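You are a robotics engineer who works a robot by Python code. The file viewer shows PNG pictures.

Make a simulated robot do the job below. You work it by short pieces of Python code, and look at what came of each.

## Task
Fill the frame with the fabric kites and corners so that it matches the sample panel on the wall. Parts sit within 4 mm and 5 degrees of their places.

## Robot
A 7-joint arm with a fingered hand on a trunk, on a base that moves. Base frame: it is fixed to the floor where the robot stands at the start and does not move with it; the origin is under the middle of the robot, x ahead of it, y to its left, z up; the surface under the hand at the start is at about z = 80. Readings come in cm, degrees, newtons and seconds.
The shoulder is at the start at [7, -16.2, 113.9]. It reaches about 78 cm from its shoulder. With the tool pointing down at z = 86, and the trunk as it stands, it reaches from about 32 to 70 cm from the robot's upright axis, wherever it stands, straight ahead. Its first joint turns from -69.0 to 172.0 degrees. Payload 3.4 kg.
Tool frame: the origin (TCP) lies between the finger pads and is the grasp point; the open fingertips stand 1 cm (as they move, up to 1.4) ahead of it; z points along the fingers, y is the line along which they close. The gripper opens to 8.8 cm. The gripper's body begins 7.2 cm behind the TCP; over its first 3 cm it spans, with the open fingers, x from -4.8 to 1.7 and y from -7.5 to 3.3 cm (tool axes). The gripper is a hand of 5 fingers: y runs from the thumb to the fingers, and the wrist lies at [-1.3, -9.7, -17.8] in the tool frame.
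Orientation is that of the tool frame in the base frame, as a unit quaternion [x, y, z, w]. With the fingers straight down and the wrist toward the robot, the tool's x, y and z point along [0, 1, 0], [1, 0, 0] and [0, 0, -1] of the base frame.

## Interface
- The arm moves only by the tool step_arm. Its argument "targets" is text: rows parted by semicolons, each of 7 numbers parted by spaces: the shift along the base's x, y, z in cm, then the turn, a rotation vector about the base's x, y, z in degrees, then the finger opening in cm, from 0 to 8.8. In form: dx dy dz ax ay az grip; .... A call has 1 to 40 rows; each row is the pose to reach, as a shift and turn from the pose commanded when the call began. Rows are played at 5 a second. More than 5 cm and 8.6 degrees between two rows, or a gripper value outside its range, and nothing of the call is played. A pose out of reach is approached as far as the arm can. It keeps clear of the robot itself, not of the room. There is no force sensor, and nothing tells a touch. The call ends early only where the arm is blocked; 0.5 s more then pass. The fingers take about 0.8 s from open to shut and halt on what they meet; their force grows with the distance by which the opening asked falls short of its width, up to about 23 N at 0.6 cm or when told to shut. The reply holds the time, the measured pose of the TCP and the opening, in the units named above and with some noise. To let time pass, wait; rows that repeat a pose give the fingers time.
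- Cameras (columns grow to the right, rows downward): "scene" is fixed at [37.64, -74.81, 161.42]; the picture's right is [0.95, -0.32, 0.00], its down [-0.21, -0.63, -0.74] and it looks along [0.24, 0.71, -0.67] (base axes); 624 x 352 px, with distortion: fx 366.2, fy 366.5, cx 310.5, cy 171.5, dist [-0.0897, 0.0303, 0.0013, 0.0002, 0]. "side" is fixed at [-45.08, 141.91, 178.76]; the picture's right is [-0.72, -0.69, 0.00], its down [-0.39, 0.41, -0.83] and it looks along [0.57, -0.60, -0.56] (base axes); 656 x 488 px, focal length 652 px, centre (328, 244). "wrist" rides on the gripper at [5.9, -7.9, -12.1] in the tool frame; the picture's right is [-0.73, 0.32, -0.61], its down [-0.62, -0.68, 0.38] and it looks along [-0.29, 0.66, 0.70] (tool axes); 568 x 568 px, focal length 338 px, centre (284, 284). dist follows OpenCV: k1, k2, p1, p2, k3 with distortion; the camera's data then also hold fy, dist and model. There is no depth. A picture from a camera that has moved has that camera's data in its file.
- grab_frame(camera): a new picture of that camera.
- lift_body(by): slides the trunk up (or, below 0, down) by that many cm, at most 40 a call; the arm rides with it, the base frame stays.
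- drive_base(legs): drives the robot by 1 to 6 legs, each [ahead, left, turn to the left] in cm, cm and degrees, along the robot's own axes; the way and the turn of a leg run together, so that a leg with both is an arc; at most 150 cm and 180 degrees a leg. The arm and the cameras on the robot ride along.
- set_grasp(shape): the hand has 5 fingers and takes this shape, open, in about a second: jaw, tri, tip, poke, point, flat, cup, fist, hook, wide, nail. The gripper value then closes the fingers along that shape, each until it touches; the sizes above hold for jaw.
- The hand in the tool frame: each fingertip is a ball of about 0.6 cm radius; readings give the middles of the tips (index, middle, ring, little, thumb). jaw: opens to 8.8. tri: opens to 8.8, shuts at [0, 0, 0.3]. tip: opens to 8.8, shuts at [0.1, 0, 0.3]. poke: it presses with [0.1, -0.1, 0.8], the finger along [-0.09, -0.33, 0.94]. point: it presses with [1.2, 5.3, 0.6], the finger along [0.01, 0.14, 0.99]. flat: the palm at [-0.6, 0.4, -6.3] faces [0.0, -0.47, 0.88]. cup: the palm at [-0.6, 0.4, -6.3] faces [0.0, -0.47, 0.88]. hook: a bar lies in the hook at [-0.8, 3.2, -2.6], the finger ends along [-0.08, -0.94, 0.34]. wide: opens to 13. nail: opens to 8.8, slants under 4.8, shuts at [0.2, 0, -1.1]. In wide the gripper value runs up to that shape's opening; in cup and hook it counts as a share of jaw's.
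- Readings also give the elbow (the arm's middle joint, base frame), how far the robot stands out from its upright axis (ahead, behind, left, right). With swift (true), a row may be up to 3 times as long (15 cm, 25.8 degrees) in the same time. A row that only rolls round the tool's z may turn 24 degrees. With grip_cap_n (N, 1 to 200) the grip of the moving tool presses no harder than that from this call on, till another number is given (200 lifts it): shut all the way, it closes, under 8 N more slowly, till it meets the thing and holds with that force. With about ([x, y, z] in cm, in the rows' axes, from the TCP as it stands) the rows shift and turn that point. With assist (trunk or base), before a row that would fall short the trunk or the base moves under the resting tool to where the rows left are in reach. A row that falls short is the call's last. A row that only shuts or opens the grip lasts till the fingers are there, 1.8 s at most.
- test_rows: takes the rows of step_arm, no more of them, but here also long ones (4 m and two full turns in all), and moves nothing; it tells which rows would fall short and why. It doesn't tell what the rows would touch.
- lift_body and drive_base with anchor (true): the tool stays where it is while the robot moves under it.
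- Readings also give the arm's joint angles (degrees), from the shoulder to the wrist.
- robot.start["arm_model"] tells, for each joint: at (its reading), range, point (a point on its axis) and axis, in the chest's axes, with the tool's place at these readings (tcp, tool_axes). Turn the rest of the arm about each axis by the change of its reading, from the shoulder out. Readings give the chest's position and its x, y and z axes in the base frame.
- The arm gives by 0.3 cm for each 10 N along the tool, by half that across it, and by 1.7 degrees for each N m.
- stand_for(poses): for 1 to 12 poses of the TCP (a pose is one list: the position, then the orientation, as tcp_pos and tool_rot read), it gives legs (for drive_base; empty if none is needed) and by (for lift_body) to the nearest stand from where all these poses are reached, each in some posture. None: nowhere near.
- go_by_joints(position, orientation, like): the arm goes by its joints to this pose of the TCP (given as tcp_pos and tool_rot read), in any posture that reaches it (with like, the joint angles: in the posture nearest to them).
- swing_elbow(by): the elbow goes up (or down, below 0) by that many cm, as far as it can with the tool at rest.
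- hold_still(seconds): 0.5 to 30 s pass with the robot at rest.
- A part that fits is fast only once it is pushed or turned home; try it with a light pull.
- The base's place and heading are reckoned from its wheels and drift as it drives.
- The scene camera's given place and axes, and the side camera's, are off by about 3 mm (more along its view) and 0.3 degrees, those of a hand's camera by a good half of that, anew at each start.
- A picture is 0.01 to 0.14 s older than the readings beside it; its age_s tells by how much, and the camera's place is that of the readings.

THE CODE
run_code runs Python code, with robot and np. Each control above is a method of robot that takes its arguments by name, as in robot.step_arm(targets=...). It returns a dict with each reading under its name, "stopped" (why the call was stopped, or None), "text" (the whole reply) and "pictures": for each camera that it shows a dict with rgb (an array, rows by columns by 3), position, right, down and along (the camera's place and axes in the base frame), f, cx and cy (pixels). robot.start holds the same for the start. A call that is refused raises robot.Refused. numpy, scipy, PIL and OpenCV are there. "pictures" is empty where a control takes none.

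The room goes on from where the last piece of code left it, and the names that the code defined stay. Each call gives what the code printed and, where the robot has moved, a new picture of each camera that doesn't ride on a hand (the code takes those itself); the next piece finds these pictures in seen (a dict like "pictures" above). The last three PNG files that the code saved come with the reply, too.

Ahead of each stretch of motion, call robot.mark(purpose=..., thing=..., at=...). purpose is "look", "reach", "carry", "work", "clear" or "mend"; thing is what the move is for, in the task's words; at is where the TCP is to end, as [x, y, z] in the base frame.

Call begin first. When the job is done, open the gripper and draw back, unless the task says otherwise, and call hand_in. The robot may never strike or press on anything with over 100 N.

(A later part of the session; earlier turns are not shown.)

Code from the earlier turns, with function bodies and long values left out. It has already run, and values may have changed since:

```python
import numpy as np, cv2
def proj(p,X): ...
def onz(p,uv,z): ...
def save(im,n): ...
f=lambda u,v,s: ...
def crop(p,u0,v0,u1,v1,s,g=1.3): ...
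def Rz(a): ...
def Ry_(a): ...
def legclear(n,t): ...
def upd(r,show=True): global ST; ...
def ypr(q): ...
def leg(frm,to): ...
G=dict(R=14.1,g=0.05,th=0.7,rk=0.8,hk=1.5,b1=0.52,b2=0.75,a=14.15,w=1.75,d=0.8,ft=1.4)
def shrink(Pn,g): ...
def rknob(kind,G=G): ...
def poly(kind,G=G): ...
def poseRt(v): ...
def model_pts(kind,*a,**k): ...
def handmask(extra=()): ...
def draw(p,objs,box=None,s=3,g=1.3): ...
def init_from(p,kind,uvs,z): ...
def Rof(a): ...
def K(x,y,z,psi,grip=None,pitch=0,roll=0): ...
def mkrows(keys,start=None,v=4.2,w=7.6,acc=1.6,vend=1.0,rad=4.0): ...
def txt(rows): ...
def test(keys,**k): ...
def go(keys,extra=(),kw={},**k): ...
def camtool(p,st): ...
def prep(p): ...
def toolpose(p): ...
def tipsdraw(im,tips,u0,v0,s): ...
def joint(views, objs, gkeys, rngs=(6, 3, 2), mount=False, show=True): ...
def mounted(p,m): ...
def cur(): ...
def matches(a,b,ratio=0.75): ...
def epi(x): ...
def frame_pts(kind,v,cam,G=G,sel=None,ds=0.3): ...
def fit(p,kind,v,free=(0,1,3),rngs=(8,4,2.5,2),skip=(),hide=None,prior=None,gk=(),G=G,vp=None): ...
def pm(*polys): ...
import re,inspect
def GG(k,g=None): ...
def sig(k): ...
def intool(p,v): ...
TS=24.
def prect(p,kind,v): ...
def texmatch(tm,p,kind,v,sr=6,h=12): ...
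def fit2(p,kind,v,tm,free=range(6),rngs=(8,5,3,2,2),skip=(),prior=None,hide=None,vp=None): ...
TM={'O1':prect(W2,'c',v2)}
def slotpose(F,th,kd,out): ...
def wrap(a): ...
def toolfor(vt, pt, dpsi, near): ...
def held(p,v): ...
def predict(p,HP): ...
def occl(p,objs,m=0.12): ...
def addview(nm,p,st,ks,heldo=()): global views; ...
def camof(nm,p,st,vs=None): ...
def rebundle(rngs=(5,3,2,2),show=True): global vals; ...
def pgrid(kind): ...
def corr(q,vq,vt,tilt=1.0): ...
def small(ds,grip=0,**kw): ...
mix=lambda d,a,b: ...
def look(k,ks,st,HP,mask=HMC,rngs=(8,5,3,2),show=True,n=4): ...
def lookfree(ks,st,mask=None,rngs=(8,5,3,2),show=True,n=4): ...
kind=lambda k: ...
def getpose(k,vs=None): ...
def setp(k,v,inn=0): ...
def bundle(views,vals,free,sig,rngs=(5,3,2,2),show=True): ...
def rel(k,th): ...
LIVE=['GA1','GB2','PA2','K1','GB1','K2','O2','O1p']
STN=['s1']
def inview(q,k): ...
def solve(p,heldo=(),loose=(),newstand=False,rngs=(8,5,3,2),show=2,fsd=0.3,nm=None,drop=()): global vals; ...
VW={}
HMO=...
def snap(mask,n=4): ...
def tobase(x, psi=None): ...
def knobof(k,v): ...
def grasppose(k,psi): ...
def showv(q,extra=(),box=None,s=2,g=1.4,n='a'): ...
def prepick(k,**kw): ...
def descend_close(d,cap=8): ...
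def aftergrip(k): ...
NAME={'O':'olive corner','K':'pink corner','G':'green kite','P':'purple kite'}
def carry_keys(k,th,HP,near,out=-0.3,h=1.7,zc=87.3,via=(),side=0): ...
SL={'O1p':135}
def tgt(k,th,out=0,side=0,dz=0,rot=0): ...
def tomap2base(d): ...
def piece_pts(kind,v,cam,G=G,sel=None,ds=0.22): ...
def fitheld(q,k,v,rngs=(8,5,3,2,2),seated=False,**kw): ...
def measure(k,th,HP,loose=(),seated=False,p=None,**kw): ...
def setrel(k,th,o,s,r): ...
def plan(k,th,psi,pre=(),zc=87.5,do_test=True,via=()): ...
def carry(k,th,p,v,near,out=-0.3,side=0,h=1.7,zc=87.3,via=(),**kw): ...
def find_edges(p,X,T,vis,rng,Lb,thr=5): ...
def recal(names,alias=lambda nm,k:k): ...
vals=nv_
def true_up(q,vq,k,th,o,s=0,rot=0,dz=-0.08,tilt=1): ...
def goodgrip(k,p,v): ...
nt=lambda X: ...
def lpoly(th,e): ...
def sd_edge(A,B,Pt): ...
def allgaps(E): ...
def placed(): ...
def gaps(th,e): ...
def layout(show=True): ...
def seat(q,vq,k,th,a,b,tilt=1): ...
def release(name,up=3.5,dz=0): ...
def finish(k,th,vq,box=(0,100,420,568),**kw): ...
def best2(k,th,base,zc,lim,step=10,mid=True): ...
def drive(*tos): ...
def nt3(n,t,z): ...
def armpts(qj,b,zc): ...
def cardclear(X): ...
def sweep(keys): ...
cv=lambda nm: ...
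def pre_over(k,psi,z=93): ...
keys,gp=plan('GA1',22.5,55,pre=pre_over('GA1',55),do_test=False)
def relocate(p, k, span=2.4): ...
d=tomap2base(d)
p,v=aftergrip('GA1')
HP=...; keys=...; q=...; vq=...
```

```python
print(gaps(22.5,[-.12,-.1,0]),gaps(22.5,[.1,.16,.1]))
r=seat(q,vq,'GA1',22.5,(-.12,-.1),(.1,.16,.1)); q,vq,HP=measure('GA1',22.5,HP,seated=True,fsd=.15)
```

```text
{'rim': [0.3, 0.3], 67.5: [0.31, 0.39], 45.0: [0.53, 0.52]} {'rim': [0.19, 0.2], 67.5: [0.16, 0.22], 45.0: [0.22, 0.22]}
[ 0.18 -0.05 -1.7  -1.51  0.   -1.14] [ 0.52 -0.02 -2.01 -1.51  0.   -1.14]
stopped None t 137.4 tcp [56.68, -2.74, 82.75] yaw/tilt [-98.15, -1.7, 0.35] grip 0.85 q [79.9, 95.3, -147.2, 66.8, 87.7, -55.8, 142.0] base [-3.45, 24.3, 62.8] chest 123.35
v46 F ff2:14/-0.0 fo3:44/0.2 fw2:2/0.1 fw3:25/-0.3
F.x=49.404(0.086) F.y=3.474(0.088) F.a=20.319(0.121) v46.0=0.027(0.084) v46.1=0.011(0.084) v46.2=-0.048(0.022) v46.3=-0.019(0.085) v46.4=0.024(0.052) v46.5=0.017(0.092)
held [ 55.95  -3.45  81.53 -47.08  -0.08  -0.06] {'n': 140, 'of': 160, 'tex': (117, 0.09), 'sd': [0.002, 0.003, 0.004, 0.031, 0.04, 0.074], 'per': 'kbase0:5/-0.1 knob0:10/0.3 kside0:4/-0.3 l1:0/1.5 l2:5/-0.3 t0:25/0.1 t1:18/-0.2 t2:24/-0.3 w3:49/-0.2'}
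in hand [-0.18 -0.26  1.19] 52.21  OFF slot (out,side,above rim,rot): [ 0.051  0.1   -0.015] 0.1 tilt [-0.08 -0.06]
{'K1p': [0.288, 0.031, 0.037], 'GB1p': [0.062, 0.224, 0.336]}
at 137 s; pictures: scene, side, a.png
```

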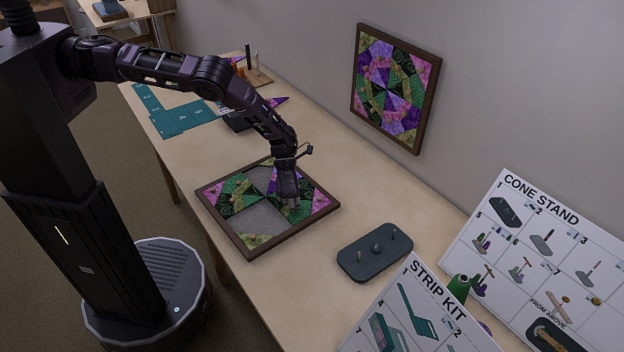

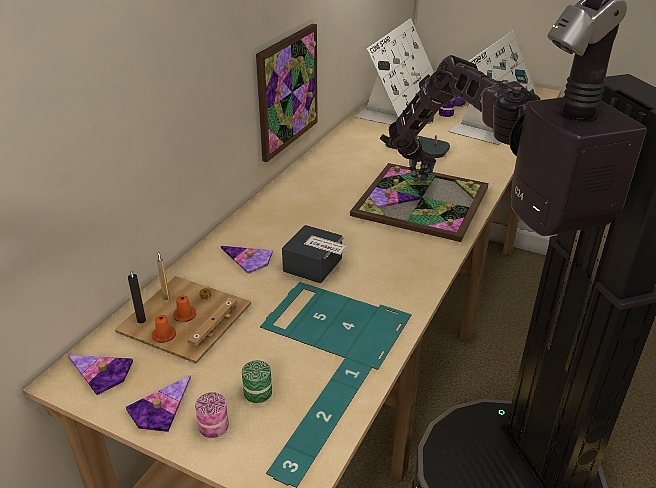

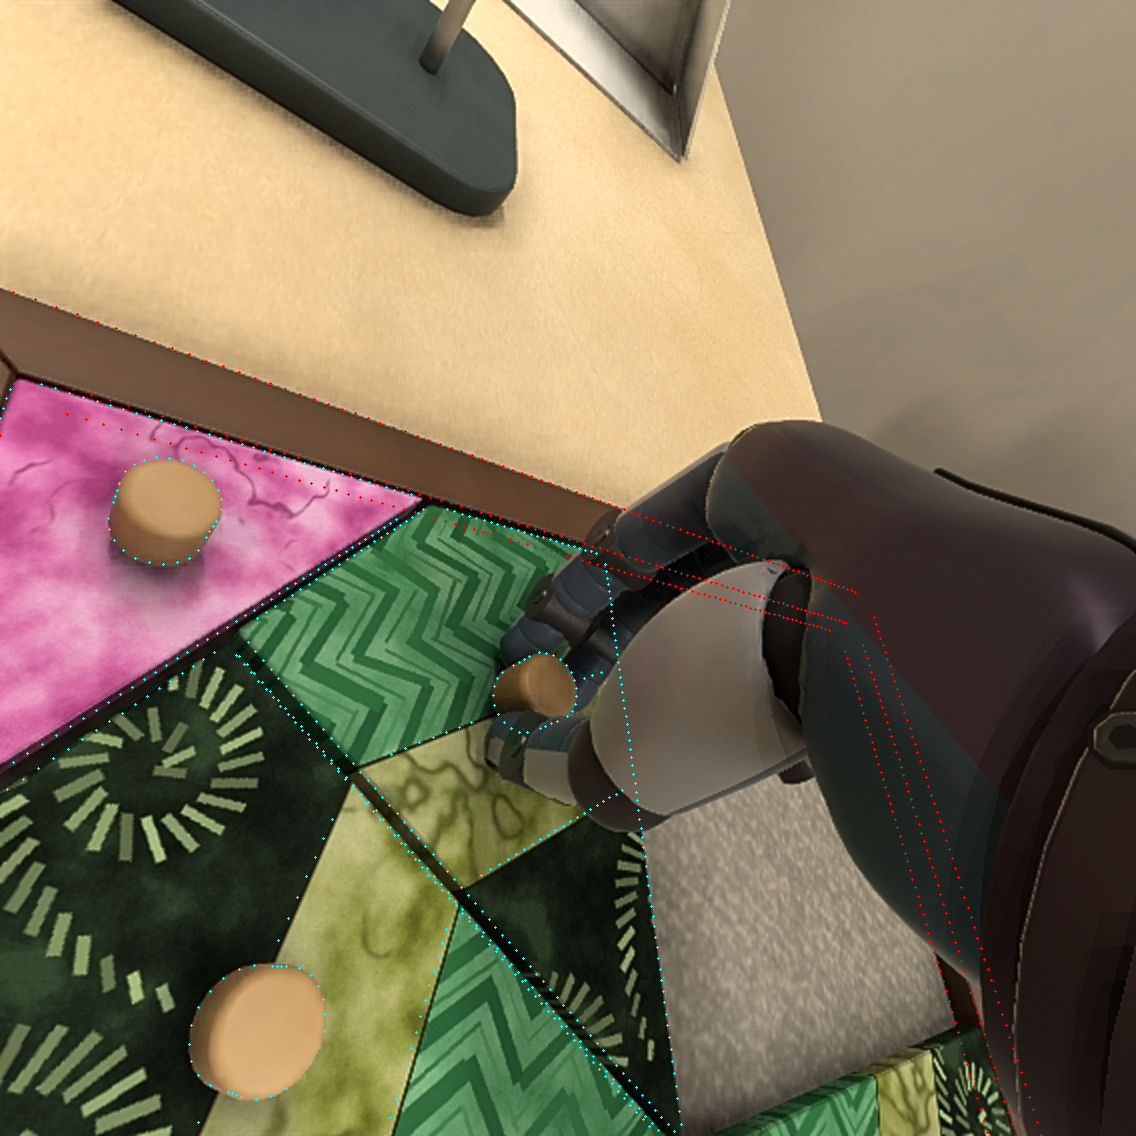

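```python
def release(name,up=3.5,dz=0,dxy=(0,0),dr=0):
    c=cur(); robot.mark(purpose='clear',thing=name,at=(c[:3]+[0,0,up]).round(1).tolist()); x,y=dxy
    return small(([[x,y,dz,0,0,dr,0]]*2 if dz or x or y or dr else [])+[[x,y,z,0,0,dr,g] for z,g in((dz,2.4),(.25,2.6),(1,2.8),(2.3,3.2),(up,3.4))])
def finish(k,th,vq,box=(0,100,420,568),shift=(0,0),dr=0,**kw):
    dz=float(np.clip(getpose('F')[2]-.07-vq[2],-.15,0)); sh=Rz(vq[3])@[*shift,0]; vq=vq+np.r_[sh,dr,0,0]
    r=release(NAME[k[0]],dz=dz if dz<-.03 else 0,dxy=tomap2base(np.r_[sh,0,0,0])[:2],dr=dr)
    n=k+'p'; setp(n,vq,1); SL[n]=th; LIVE.append(n); TM[n]=TM[k]; b=rel(n,th)
    q=solve(snap(HMO),loose=(n,),fsd=.3,**kw); print('before',b,{m:rel(m,SL[m]).tolist() for m in q['ks'] if m in SL}); 
    G['toponly']=1; print('free fit',fit2(q,kind(n),getpose(n),TM[n],rngs=(2,2))[0].round(2),getpose(n).round(2)); G.pop('toponly')
    save(crop(q,*box,2,1.6),'a'); return q
q=finish('GA1',22.5,vq,shift=(.07,.06)); T=layout()
def pre_over(k,psi,z=93,a=.35,b=.93):
    gp=grasppose(k,psi); c=cur(); u=lambda s,zz:K(c[0]+s*(gp[0]-c[0]),c[1]+s*(gp[1]-c[1]),zz,c[3]+s*(psi-c[3]),3.6)
    return [u(a,z),u(b,z)]
for ps in(-30,-15,0,15): keys,gp=plan('PA1',292.5,ps,pre=pre_over('PA1',ps),zc=92)
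```

```text
stopped None t 139.8 tcp [56.77, -2.82, 86.28] yaw/tilt [-98.15, -1.7, 0.35] grip 3.55 q [78.4, 103.7, -131.6, 72.7, 77.5, -66.8, 140.6] base [-3.45, 24.3, 62.8] chest 123.35
v47 F ff2:28/0.2 fo2:21/-0.0 fo3:44/0.3 fw2:31/0.1 fw3:41/-0.2
F.x=49.309(0.099) F.y=3.313(0.101) F.a=20.403(0.128) v47.0=0.010(0.095) v47.1=0.018(0.095) v47.2=-0.113(0.022) v47.3=-0.008(0.075) v47.4=0.086(0.049) v47.5=-0.008(0.097)
before [0.121 0.16  0.097] {'K1p': [0.261, 0.027, 0.036], 'GB1p': [0.06, 0.186, 0.47], 'GA1p': [0.076, 0.078, 0.136]}
free fit [ 55.86  -3.62  81.47 -47.07   0.05  -0.07] [ 55.87  -3.63  81.46 -46.96   0.     0.  ]
targets {157.5: [0.055, 0.086, 0.176], 292.5: [0.072, -0.141, 0.295], 337.5: [-0.071, -0.023, 0.173]}
157.5 [(112.5, 0.12), (112.5, 0.12), ('rim', 0.13), ('rim', 0.15), (202.5, 0.13), (202.5, 0.13), (135.0, 0.26), (135.0, 0.2)]
337.5 [(292.5, 0.21), (292.5, 0.18), ('rim', 0.29), ('rim', 0.31), (22.5, 0.18), (22.5, 0.17), (315.0, 0.18), (315.0, 0.22)]
PA1 psi -30 -> 0 margins -99 22
19 rows: would fall short: row 6, 7, 8, 9, 10, 11 (row 6: joint 1 at its end (1 is at the shoulder); short by 0.9 cm and 1.0 degrees; another posture of the arm reaches the last pose; with assist the robot looks for a place from which the rows are in reach)
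fingertips at the last pose, as now bent (base frame): [[45.0, -1.7, 82.4], [45.0, -3.2, 82.4], [42.1, -4.5, 87.4], [42.0, -5.4, 87.9], [40.3, -2.4, 82.5]]
PA1 psi -15 -> 15 margins -99 19
19 rows: would fall short: row 7, 8, 9, 10 (row 7: joint 1, 2 at its end (1 is at the shoulder); short by 6.5 cm and 9.0 degrees; another posture of the arm reaches the last pose; with assist the robot looks for a place from which the rows are in reach)
fingertips at the last pose, as now bent (base frame): [[44.7, -1.2, 82.4], [45.1, -2.6, 82.4], [42.6, -4.6, 87.4], [42.7, -5.5, 87.9], [40.4, -3.0, 82.5]]
PA1 psi 0 -> 30 margins 25 16
19 rows: would fall short: row 7, 8, 9, 10 (row 7: joint 1, 2 at its end (1 is at the shoulder); short by 3.3 cm and 5.0 degrees; another posture of the arm reaches the last pose; with assist the robot looks for a place from which the rows are in reach)
fingertips at the last pose, as now bent (base frame): [[44.3, -0.7, 82.4], [45.1, -2.0, 82.4], [43.2, -4.5, 87.4], [43.5, -5.4, 87.9], [40.6, -3.6, 82.5]]
PA1 psi 15 -> 45 margins 35 12
19 rows: would fall short: row 7, 8, 9, 10 (row 7: joint 1, 2 at its end (1 is at the shoulder); short by 0.5 cm and 1.0 degrees; another posture of the arm reaches the last pose; with assist the robot looks for a place from which the rows are in reach)
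fingertips at the last pose, as now bent (base frame): [[43.8, -0.3, 82.4], [44.9, -1.4, 82.4], [43.7, -4.3, 87.4], [44.3, -5.0, 87.9], [41.0, -4.1, 82.5]]
at 140 s; pictures: scene, side, a.png
```

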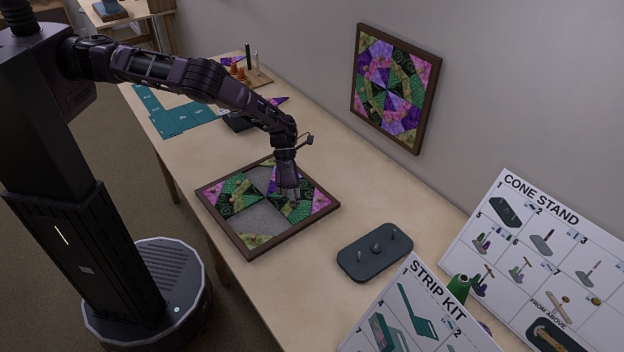

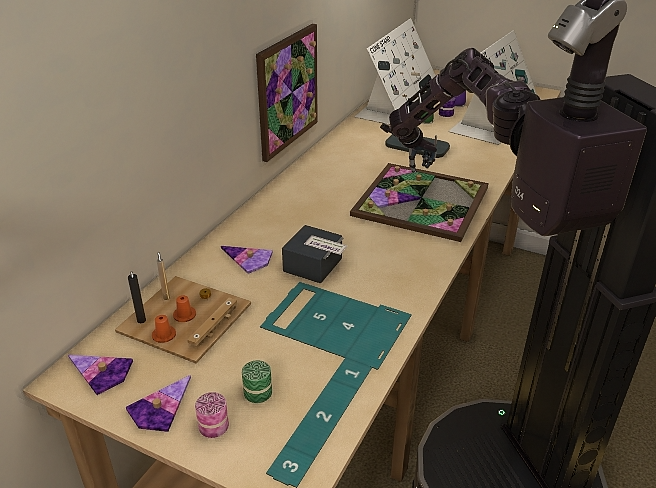

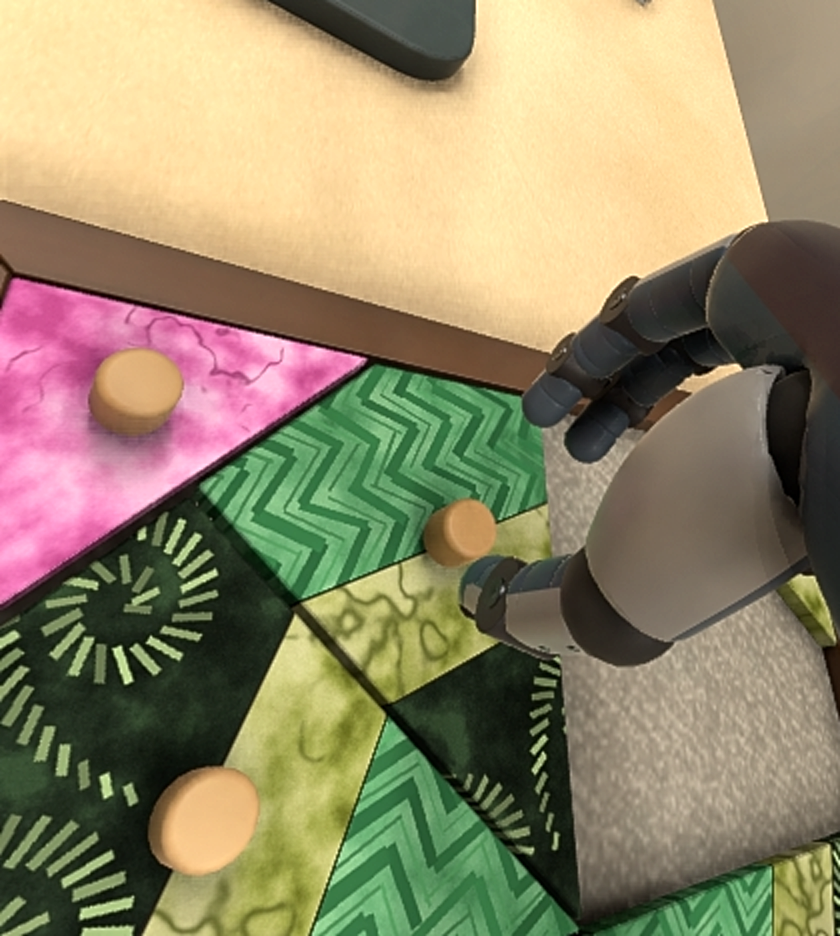

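```python
c=cur()
def pre2(k,psi,pm_,z=92):
    gp=grasppose(k,psi); return [K(c[0]+1.5,c[1]+8,89,c[3]+.4*(pm_-c[3]),3.6),K(63,28,z,pm_,3.6),K(gp[0]+.5,gp[1]-4,z,psi,3.6)]
for ps,pm_ in((10,10),(20,15),(20,35),(30,25),(40,30)): keys,gp=plan('PA1',292.5,ps,pre=pre2('PA1',ps,pm_),zc=92)
```

```text
PA1 psi 10 -> 40 margins 33 15
22 rows: every row is in reach
fingertips at the last pose, as now bent (base frame): [[44.0, -0.4, 82.4], [45.0, -1.6, 82.4], [43.5, -4.4, 87.4], [44.0, -5.2, 87.9], [40.8, -3.9, 82.5]]
PA1 psi 20 -> 50 margins 37 12
22 rows: every row is in reach
fingertips at the last pose, as now bent (base frame): [[43.6, -0.2, 82.4], [44.8, -1.2, 82.4], [43.9, -4.2, 87.4], [44.5, -4.9, 87.9], [41.1, -4.2, 82.5]]
PA1 psi 20 -> 50 margins 37 12
23 rows: every row is in reach
fingertips at the last pose, as now bent (base frame): [[43.6, -0.2, 82.4], [44.8, -1.2, 82.4], [43.9, -4.2, 87.4], [44.5, -4.9, 87.9], [41.1, -4.2, 82.5]]
PA1 psi 30 -> 60 margins 38 9
22 rows: every row is in reach
fingertips at the last pose, as now bent (base frame): [[43.2, -0.1, 82.4], [44.5, -0.8, 82.4], [44.2, -4.0, 87.4], [44.9, -4.5, 87.9], [41.5, -4.5, 82.5]]
PA1 psi 40 -> 70 margins 36 7
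23 rows: every row is in reach
fingertips at the last pose, as now bent (base frame): [[42.8, 0.0, 82.4], [44.2, -0.5, 82.4], [44.4, -3.7, 87.4], [45.2, -4.1, 87.9], [41.8, -4.7, 82.5]]
at 140 s; pictures: scene, side
```

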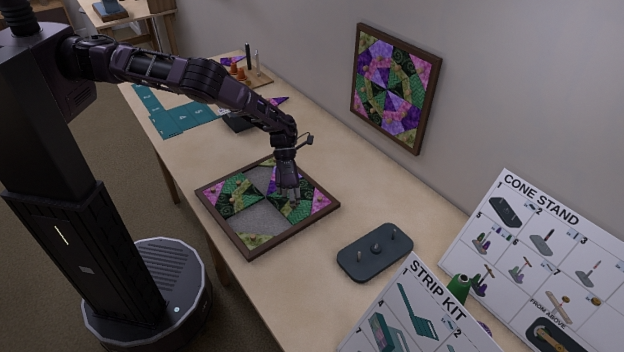

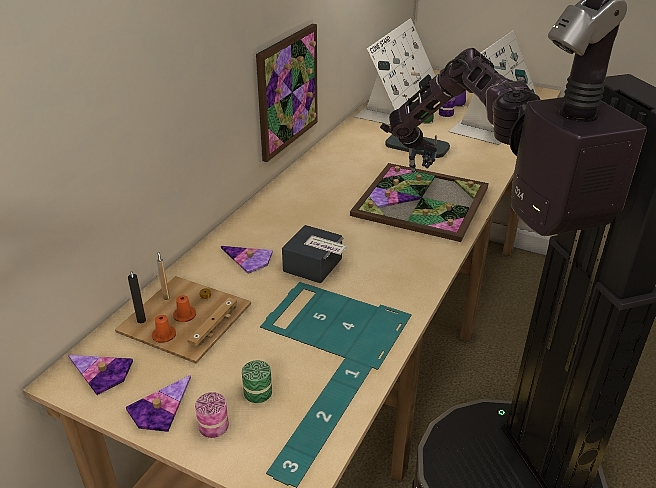

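```python
keys,gp=plan('PA1',292.5,12,pre=pre2('PA1',12,12,z=91),do_test=False)
robot.mark(purpose='reach',thing='purple kite',at=gp[:3].round(1).tolist()); r=go(keys); q,d=prepick('PA1',drop=('F',))
```

```text
PA1 psi 12 -> 42 margins 34 14
stopped None t 145.2 tcp [62.51, 58.91, 85.94] yaw/tilt [11.77, 0.16, 0.02] grip 3.7 q [69.9, 42.6, -96.3, 46.9, 52.4, -49.9, 78.1] base [-3.45, 24.3, 62.8] chest 123.33
v48.0=0.001(0.100) v48.1=-0.000(0.100) v48.2=-0.098(0.027) v48.3=0.011(0.094) v48.4=-0.030(0.089) v48.5=-0.000(0.100)
PA1 [  63.3    57.81   80.69 -166.59    0.      0.  ] [  63.3    57.82   80.7  -166.59    0.      0.  ] {'n': 195, 'of': 215, 'rms': 0.21, 'sd': [0.004, 0.003, 0.012, 0.044], 'per': 'b1:24/0.1 kbase0:10/0.2 knob0:10/0.3 kside0:6/0.2 l1:0/1.2 l2:7/0.5 t0:62/-0.0 t2:24/-0.2 t3:28/0.2 w1:24/0.1'}
move [ 0.04 -0.16 -3.87  0.03 -0.07 -0.  ]
at 145 s; pictures: scene, side, a.png
```

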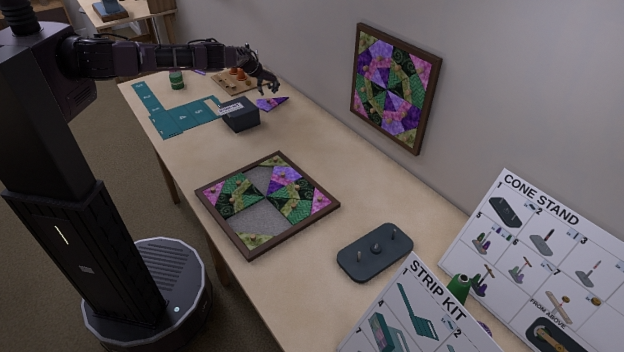

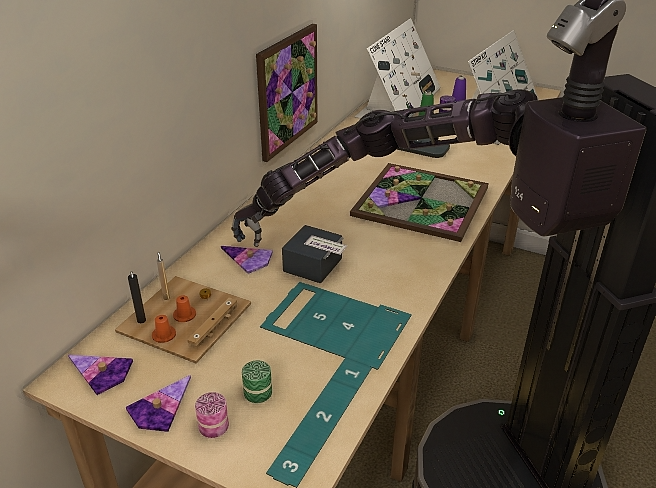

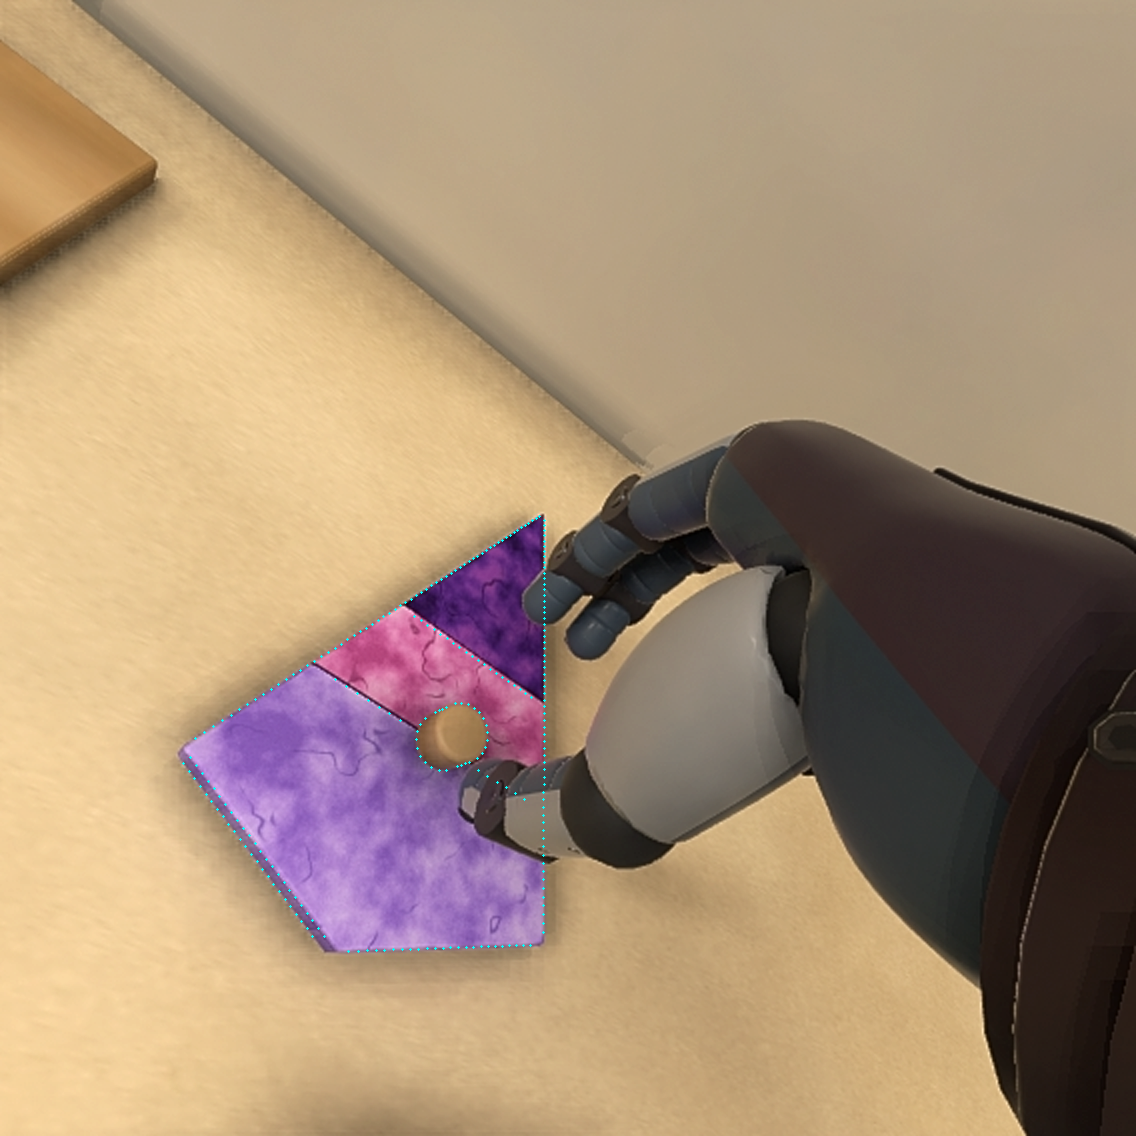

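```python
def pdist(A,B):
    best=-9
    for Pn,Q in((A,B),(B,A)):
        for i in range(len(Pn)): best=max(best,sd_edge(Pn[i],Pn[(i+1)%len(Pn)],Q).min())
    return best
def clear(th,e,Pl=None):
    Pl=Pl or placed(); A=lpoly(th,e); o={t:round(float(pdist(A,lpoly(t,Pl[t]))),3) for t in Pl if t!=th}; o['rim']=round(float(G['a']-np.abs(A).max()),3); return {k:v for k,v in o.items() if v<1}
def roomiest(th,dr=1.0):
    Pl=placed(); best=None
    for o in np.arange(-.4,.25,.05):
        for s in np.arange(-.2,.55,.05):
            for ro in(-.5,0,.5,1,1.5,2,2.5):
                m=min(min(clear(th,[o,s,ro+x],Pl).values()) for x in(-dr,dr))
                if best is None or m>best[0]: best=(m,round(o,2),round(s,2),ro)
    return best
d=tomap2base(d); d[2]+=.04; r=descend_close(d); p,v=aftergrip('PA1')
if goodgrip('PA1',p,v):
    HP=held(p,v); keys,tt=carry_keys('PA1',292.5,HP,42,out=-.15,side=.2,h=1.9); keys[0][2]=91.5; keys.insert(1,K(63,36,91,22)); rr=test(keys)
    if 'every row' in rr['text']:
        LIVE.remove('PA1'); robot.mark(purpose='carry',thing='purple kite',at=tt[:3].round(1).tolist()); r=go(keys)
        q,vq,HP=measure('PA1',292.5,HP,fsd=.15,rngs=(10,8,5,3,2)); T=layout(); print(roomiest(292.5))
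```

```text
stopped None t 148.5 tcp [62.76, 58.69, 82.1] yaw/tilt [11.77, 0.16, 0.02] grip 0.94 q [64.9, 37.1, -94.9, 35.5, 53.6, -43.6, 75.0] base [-3.45, 24.3, 62.8] chest 123.33
[[0.77, 0.89, 0.24], [-0.77, 0.75, 0.22], [-2.09, -0.63, -5.1], [-3.13, -0.57, -5.67], [-0.01, -1.4, 0.13]]
[  62.91   59.01   80.66 -165.77   -0.09   -0.22] {'n': 172, 'of': 178, 'tex': (110, 0.13), 'sd': [0.003, 0.002, 0.005, 0.023, 0.04, 0.062], 'per': 'b1:24/0.2 kbase0:4/-0.1 knob0:10/0.3 kside0:4/0.5 l1:0/1.4 l2:7/0.5 t0:62/0.1 t2:24/-0.2 t3:13/0.1 w1:24/-0.2'} knob in tool [ 0.24 -0.06  1.31] (array([0.26283246, 0.37538023, 1.30812285]), np.float64(-177.39372705482984))
grip ok True
21 rows: every row is in reach
fingertips at the last pose, as now bent (base frame): [[43.3, -1.7, 84.6], [44.1, -3.0, 84.7], [44.0, -4.8, 90.0], [44.7, -5.5, 90.6], [42.0, -3.8, 84.7]]
stopped None t 153.9 tcp [43.04, -2.83, 84.88] yaw/tilt [41.48, -0.05, -0.1] grip 0.77 q [80.3, 140.5, -143.1, 88.9, 9.6, 24.5, 60.0] base [-3.45, 24.3, 62.8] chest 123.0
v49 F fb2:32/-0.4 ff0:4/-1.1 ff1:20/0.5 ff3:21/0.5 fi2:20/0.1 fo0:51/0.3 fo1:71/0.4 fo3:34/0.3 fv2:31/1.6 fw0:40/-0.8 fw1:78/-0.1 fw3:40/-0.1
F.x=49.463(0.084) F.y=3.475(0.086) F.a=20.384(0.096) v49.0=-0.067(0.083) v49.1=-0.073(0.084) v49.2=-0.016(0.010) v49.3=-0.022(0.037) v49.4=0.095(0.034) v49.5=-0.008(0.090)
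held [ 42.68  -3.38  83.46 220.51  -1.81   0.91] {'n': 172, 'of': 177, 'tex': (106, 0.14), 'sd': [0.004, 0.002, 0.005, 0.025, 0.047, 0.066], 'per': 'b1:24/-0.2 kbase0:5/0.1 knob0:10/0.4 kside0:4/0.3 l1:0/1.3 l2:7/0.5 s2:24/-0.1 t0:62/-0.2 t3:12/-0.0 w1:24/-0.2'}
in hand [0.25 0.45 1.38] 179.92  OFF slot (out,side,above rim,rot): [0.157 0.411 1.911] -2.37 tilt [-1.81  0.91]
{'O1p': [0.264, 0.025, 0.759], 'O2p': [0.119, 0.021, -0.215], 'PA2p': [0.228, 0.143, 0.304], 'GA2p': [0.236, 0.002, 0.43], 'GB2p': [0.112, -0.097, 0.556]}
targets {157.5: [0.065, 0.063, 0.328], 292.5: [0.071, -0.143, 0.295], 337.5: [-0.034, -0.028, 0.172]}
157.5 [(112.5, 0.12), (112.5, 0.12), ('rim', 0.13), ('rim', 0.16), (202.5, 0.12), (202.5, 0.15), (135.0, 0.29), (135.0, 0.24)]
337.5 [(292.5, 0.22), (292.5, 0.19), ('rim', 0.26), ('rim', 0.28), (22.5, 0.2), (22.5, 0.19), (315.0, 0.21), (315.0, 0.25)]
(0.114, np.float64(-0.0), np.float64(0.05), 0)
at 154 s; pictures: scene, side, a.png
```

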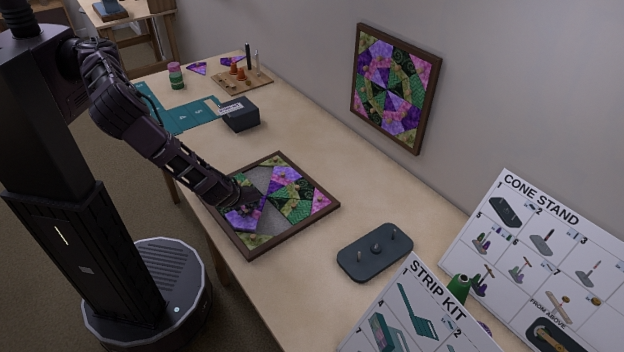

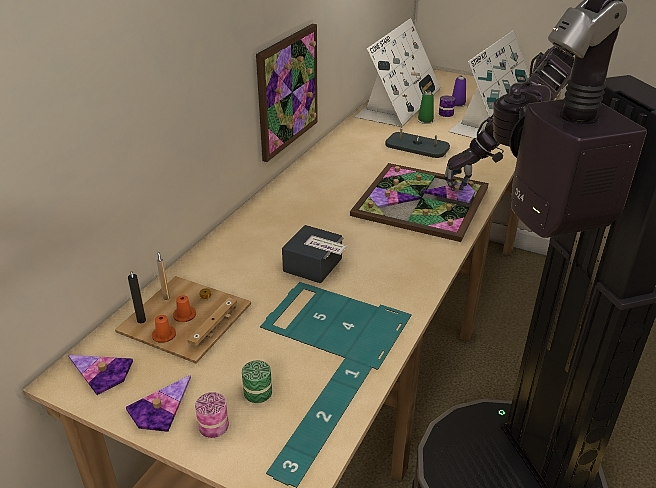

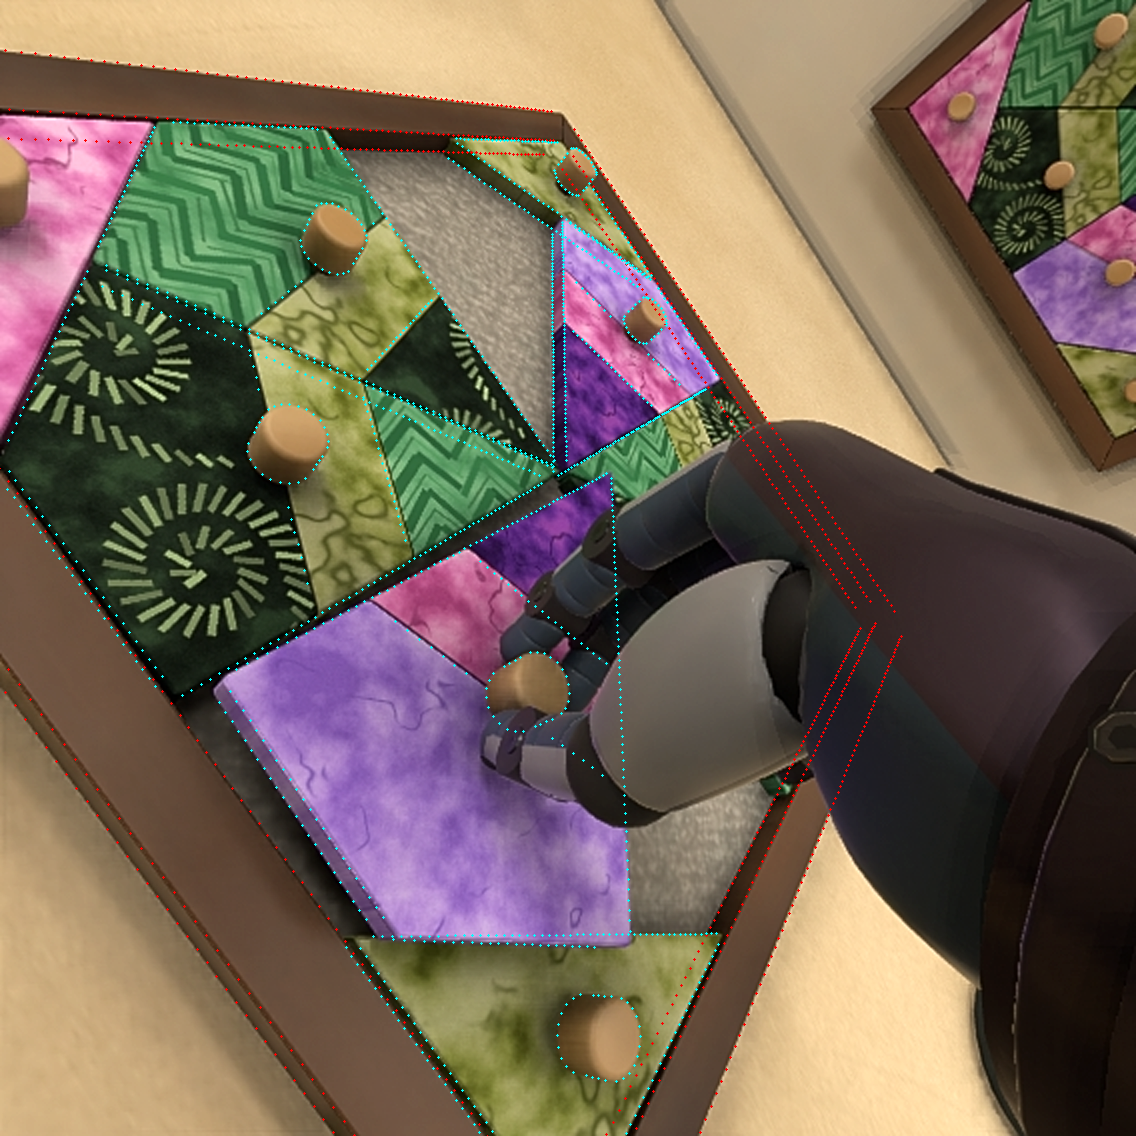

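```python
def bundle(views,vals,free,sig,rngs=(5,3,2,2),show=True,prior=None):
    vals=dict(vals); v0={k:(0 if re.match(r'(v\d+\.|m)\d$',k) else v) for k,v in vals.items()}; v0['R']=14.17; ix={k:i for i,k in enumerate(free)}
    def obj(vs,k): return getpose(k,vs),{n:vs.get(n,G[n]) for n in G}
    for rng in rngs:
        obs=[]
        for nm,p,st,ks in views:
            prep(p); q=camof(nm,p,st,vals); ins=[k for k in ks if vals.get(k+'.in',0)]; Fk=[k for k in ks if k[0]=='F']
            for k in ks:
                v,g=obj(vals,k); X,T,sel,Lb,vis=model_pts(kind(k),v,q['position'],g)
                if 'hide' in p: vis=vis&~p['hide'](k,X,Lb)
                if k in ins or (k[0]=='F' and ins):
                    allin=[n for n in ins if n!=k]+[n for n in p.get('also',()) if n not in ins]
                    oth=[(kind(n),getpose(n,vals)) for n in allin]; vis=vis&~occl(q,oth,.12)(X); low=X[:,2]<v[2]-.3
                    if k in ins:
                        top_=X+(q['position']-X)*((v[2]+.1-X[:,2])/(q['position'][2]-X[:,2]))[:,None]; Fp=getpose('F',vals); loc=(top_-Fp[:3])@Rz(Fp[3])
                        vis=vis&~(low&(np.abs(loc[:,:2]).max(1)>vals['a']-.15))
                ok,e,n,w=find_edges(q,X,T,vis,rng,Lb); tx=None
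                if k in ins and k in TM and rng<=5:
                    tx=texmatch(TM[k],q,kind(k),v,sr=int(rng*1.5)+3)
                    if tx is not None and len(tx[0])>4:
                        w=w*np.where([l[0]=='k' for l in Lb],1,.35); R,t=poseRt(v); Xw=tx[0]@R.T+t; u0=proj(q,Xw)
                        Jm=np.stack([(proj(q,Xw+R[:,j]/TS)-u0) for j in(0,1)],-1); sv=np.linalg.svd(Jm,compute_uv=False)[:,1]
                        tx=(tx[0],tx[1],np.einsum('nij,njk->nik',tx[2],np.linalg.inv(Jm))*np.minimum(sv,1.)[:,None,None]*1.2)
                    else: tx=None
                if ok.sum()>3 or tx is not None: obs.append((nm,p,st,k,sel,ok,e,n,w,Lb,tx))
        def rs(vs,o):
            nm,p,st,k,sel,ok,e,n,w,Lb,tx=o; q=camof(nm,p,st,vs); v,g=obj(vs,k)
            r=((proj(q,model_pts(kind(k),v,q['position'],g,sel)[0][ok])-e[ok])*n[ok]).sum(1)*w[ok]
            if tx is None: return r
            R,t=poseRt(v); return np.r_[r,np.einsum('nij,nj->ni',tx[2],proj(q,tx[0]@R.T+t)-tx[1]).ravel()]
        Js=[]
        for o in obs:
            r=rs(vals,o); J=np.zeros((len(r),len(free))); dep=(o[0],o[2],o[3])+(('F',) if vals.get(o[3]+'.in',0) else ())
            for k in free:
                if '.' in k and k.split('.')[0] not in dep: continue
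                vs=dict(vals); vs[k]=vs.get(k,0)+1e-3; J[:,ix[k]]=(rs(vs,o)-r)/1e-3
            Js.append(J)
        J=np.vstack(Js); pw=np.array([1/sig(k) for k in free])*0.8
        for it in range(5):
            r=np.concatenate([rs(vals,o) for o in obs]); ww=1/(1+(r/max(.4,rng/5))**2); x=np.array([vals.get(k,0)-v0.get(k,0) for k in free])
            Hh=J.T@(J*ww[:,None])+np.diag(pw**2); dx=-np.linalg.solve(Hh,J.T@(ww*r)+pw**2*x)
            for k in free: vals[k]=vals.get(k,0)+dx[ix[k]]
    sd=np.sqrt(np.diag(np.linalg.inv(Hh)))*.8; last=views[-1][0]
    if show:
        for o in obs:
            if o[0]!=last: continue
            r=rs(vals,o); ne=o[5].sum(); rt=r[ne:]; r=r[:ne]/o[8][o[5]]; L=o[9][o[5]]; tt_='tex %d/%.2f'%(len(rt)//2,np.median(np.abs(rt))) if len(rt) else ''
            if show==2 and o[3]!='F': print(o[3],tt_,end='; ')
            else: print(o[0],o[3],tt_,' '.join('%s:%d/%.1f'%(l,(L==l).sum(),np.median(r[L==l])) for l in np.unique(L)))
        print(' '.join('%s=%.3f(%.3f)'%(k,vals[k],sd[ix[k]]) for k in free if '.' not in k or k.split('.')[0] in(last,'F',views[-1][2])))
    return vals
def inview(q,k):
    v=getpose(k); R,t=poseRt(v); Pn=poly(kind(k)); X=np.r_[Pn*.85,Pn*.4,(Pn+np.roll(Pn,1,0))*.42,[[0,0]]]; X=np.c_[X,np.zeros(len(X))]@R.T+t
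    if ((X-q['position'])@q['along']).min()<2 or np.linalg.norm(t-q['position'])>62: return False
    uv=proj(q,X); ok=(uv>5).all(1)&(uv<562).all(1); ii=np.clip(uv.round(),0,567).astype(int); return (ok&~q['mask'][ii[:,1],ii[:,0]]).sum()>=2
def multi(names,gk=(),psd=(.05,.4),show=True,rngs=(4,3,2)):
    # several views of the frame together; each view has its own free place on the table
    vv=[]; vs=dict(vals)
    for nm in names:
        p2,st,ks,old=VW[nm]; sn='t'+nm[1:]; ks=[k for k in ks if k=='F' or k in SL]
        # carry this view's solution over to the present frame pose
        Ma=Rz(vals['F.a']-old['F.a']); c=Ma@(np.array([40+old.get(st+'.x',0)-old['F.x'],10+old.get(st+'.y',0)-old['F.y'],0]))+[vals['F.x'],vals['F.y'],0]
        vs.update({sn+'.x':c[0]-40,sn+'.y':c[1]-10,sn+'.a':old.get(st+'.a',0)+vals['F.a']-old['F.a']})
        q=camof(nm,p2,sn,vs); then=[k for k in SL if k+'.x' in old]; p2['also']=then; vv.append((nm,p2,sn,['F']+[k for k in then if inview(q,k)]))
    ks=sorted({k for v in vv for k in v[3]}-{'F'})
    fr=list(gk)+[k+e for k in ks for e in('.x','.y','.a')]+[v[2]+e for v in vv for e in('.x','.y','.a')]+['%s.%d'%(v[0],j) for v in vv for j in range(6)]
    def sg(k):
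        if '.' not in k: return .2
        n,e=k.split('.')
        return .1 if n[0]=='v' else(1 if n[0]=='t' else psd[e=='a'])
    return bundle(vv,vs,fr,sg,rngs=rngs,show=show)
def showrel(vs):
    global vals
    o=vals; vals=vs; print({n:rel(n,SL[n]).tolist() for n in SL}); vals=o
print([ (k,VW[k][2]) for k in VW if int(k[1:])>=41])
a1=multi(['v49'],psd=(.15,1),gk=('a','w')); showrel(a1)
a2=multi(['v42','v47','v49'],psd=(.15,1),gk=('a','w','d'),show=2); showrel(a2)
```

```text
[('v41', ['F', 'PA2p', 'K2p', 'GA2p']), ('v42', ['F', 'O1p', 'PA2p', 'K2p', 'GB2p']), ('v43', ['GA1', 'PA1']), ('v44', ['GA1', 'PA1']), ('v45', ['F', 'K1p', 'GB1p']), ('v46', ['F', 'K1p', 'GB1p']), ('v47', ['F', 'K1p', 'GB1p', 'GA1p']), ('v48', ['PA1']), ('v49', ['F', 'O1p', 'O2p', 'PA2p', 'GA2p', 'GB2p'])]
v49 F  fb2:32/-1.6 ff1:18/0.5 ff3:21/0.4 fi2:19/-0.1 fo0:51/0.1 fo1:71/0.0 fo3:34/-0.1 fv2:32/0.2 fw0:41/-0.8 fw1:77/-0.1 fw3:40/-0.1
v49 O1p  b2:22/-0.3 kbase0:6/-0.0 knob0:12/-0.1 kside0:8/-0.1 t0:19/-0.1 t1:29/-0.1 w2:43/0.0
v49 O2p tex 23/0.21 kbase0:10/-0.8 knob0:12/0.9 kside0:8/0.5 t1:25/0.3 t2:15/0.1 w0:22/0.3
v49 PA2p tex 144/0.05 b3:59/-0.4 kbase0:7/-0.0 knob0:12/0.6 kside0:8/-0.5 l1:20/0.4 l2:14/-0.2 t1:20/-0.1 t2:20/0.1 w3:62/-0.2
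v49 K2p  kbase0:3/0.1 knob0:4/0.4 kside0:4/-0.3 t0:15/-0.0
v49 GB1p tex 37/0.06 l1:5/-0.1 l2:4/0.2 t2:6/-0.2 t3:61/-0.3 w0:2/-1.2
v49 GA2p tex 153/0.05 kbase0:10/-0.2 knob0:12/0.4 kside0:8/-0.3 l1:20/1.2 l2:8/1.5 t0:62/0.1 t1:24/-0.0 t2:24/-0.3 w3:61/0.4
v49 GB2p tex 155/0.06 kbase0:10/-0.1 knob0:12/0.1 kside0:8/0.7 l1:20/0.8 l2:12/1.3 s3:28/-0.3 t0:62/-0.3 t1:24/-1.1 w2:23/0.9
a=14.321(0.010) w=1.753(0.007) t49.x=-0.367(0.104) t49.y=-0.691(0.102) t49.a=-1.114(0.107) v49.0=-0.000(0.100) v49.1=-0.000(0.100) v49.2=-0.056(0.012) v49.3=-0.054(0.037) v49.4=0.050(0.030) v49.5=-0.001(0.099)
{'O1p': [0.264, 0.01, 1.055], 'O2p': [0.105, 0.051, 0.213], 'PA2p': [0.318, 0.16, 0.241], 'K1p': [0.261, 0.027, 0.036], 'K2p': [0.146, 0.006, 0.435], 'GB1p': [0.156, 0.29, 0.213], 'GA2p': [0.207, -0.013, 0.377], 'GB2p': [0.067, -0.078, 0.552], 'GA1p': [0.076, 0.078, 0.136]}
v49 F  fb2:32/-1.4 ff1:19/1.6 ff3:21/1.5 fi2:19/0.0 fo0:51/0.1 fo1:71/0.2 fo3:34/-0.0 fv2:32/0.5 fw0:39/-0.9 fw1:78/-0.1 fw3:41/-0.1
O1p ; O2p tex 23/0.21; PA2p tex 144/0.05; K2p ; GB1p tex 37/0.04; GA2p tex 153/0.04; GB2p tex 155/0.07; a=14.421(0.012) w=1.772(0.006) d=0.753(0.011) t49.x=-0.477(0.103) t49.y=-0.737(0.102) t49.a=-1.145(0.104) v49.0=-0.001(0.100) v49.1=-0.001(0.100) v49.2=0.053(0.014) v49.3=-0.062(0.028) v49.4=0.049(0.024) v49.5=-0.001(0.099)
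{'O1p': [0.181, 0.076, 1.226], 'O2p': [0.203, -0.034, 0.185], 'PA2p': [0.202, 0.191, 0.215], 'K1p': [0.276, 0.066, 0.091], 'K2p': [0.232, 0.082, 0.178], 'GB1p': [0.065, 0.234, 0.352], 'GA2p': [0.246, 0.097, 0.35], 'GB2p': [0.176, -0.028, 0.532], 'GA1p': [0.076, 0.145, -0.004]}
at 154 s; pictures: none, as the robot has not moved
```

```python
import inspect
q,vq,HP=measure('PA1',292.5,HP,fsd=.1)
T=layout()
print(roomiest(292.5))
d1=tomap2base(corr(q,vq,tgt('PA1',292.5,0,.05,dz=0.25,rot=0)))
print(d1.round(2))
print(robot.test_rows(targets=txt([np.r_[mix(d1,.6,.15),0],np.r_[mix(d1,1,.45),0],np.r_[d1,0],np.r_[d1+[0,0,-.4,0,0,0],0]]))['text'])
```

```text
v50 F  fb2:32/-1.2 ff1:19/0.6 ff3:21/0.5 fi2:25/-0.5 fo0:51/0.5 fo1:71/0.6 fo3:34/0.3 fv2:32/0.7 fw0:40/-0.6 fw1:78/-0.1 fw3:40/-0.1
O1p ; O2p tex 24/0.29; PA2p tex 144/0.06; K2p ; GB1p tex 37/0.17; GA2p tex 153/0.05; GB2p tex 154/0.15; F.x=49.515(0.071) F.y=3.495(0.072) F.a=20.447(0.086) v50.0=-0.051(0.071) v50.1=-0.021(0.072) v50.2=-0.008(0.009) v50.3=-0.099(0.032) v50.4=0.077(0.028) v50.5=-0.027(0.082)
held [ 42.7   -3.35  83.47 220.49  -1.84   0.99] {'n': 172, 'of': 177, 'tex': (106, 0.13), 'sd': [0.004, 0.002, 0.005, 0.025, 0.047, 0.066], 'per': 'b1:24/-0.2 kbase0:5/0.0 knob0:10/0.4 kside0:4/0.3 l1:0/1.3 l2:7/0.5 s2:24/-0.1 t0:62/-0.2 t3:12/-0.1 w1:24/-0.2'}
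in hand [0.25 0.45 1.38] 179.92  OFF slot (out,side,above rim,rot): [0.172 0.372 1.92 ] -2.45 tilt [-1.84  0.99]
{'O1p': [0.258, 0.027, 0.864], 'O2p': [0.157, 0.026, 0.033], 'PA2p': [0.297, 0.17, 0.238], 'K2p': [0.209, 0.002, 0.21], 'GB1p': [0.113, 0.255, 0.152], 'GA2p': [0.241, 0.006, 0.359], 'GB2p': [0.112, -0.079, 0.523]}
targets {157.5: [0.061, 0.066, 0.267], 292.5: [0.076, -0.132, 0.302], 337.5: [-0.018, -0.026, 0.187]}
157.5 [(112.5, 0.12), (112.5, 0.12), ('rim', 0.13), ('rim', 0.16), (202.5, 0.13), (202.5, 0.15), (135.0, 0.29), (135.0, 0.23)]
337.5 [(292.5, 0.22), (292.5, 0.19), ('rim', 0.24), ('rim', 0.26), (22.5, 0.21), (22.5, 0.19), (315.0, 0.23), (315.0, 0.25)]
(0.142, np.float64(-0.0), np.float64(0.1), 0.5)
[-0.1   0.3  -1.69  1.98 -0.68  2.44]
every row is in reach
fingertips at the last pose, as now bent (base frame): [[43.2, -1.4, 82.5], [44.1, -2.6, 82.5], [44.1, -4.4, 88.3], [44.7, -5.3, 88.7], [42.0, -3.4, 82.6]]
at 154 s; pictures: scene, side, a.png
```

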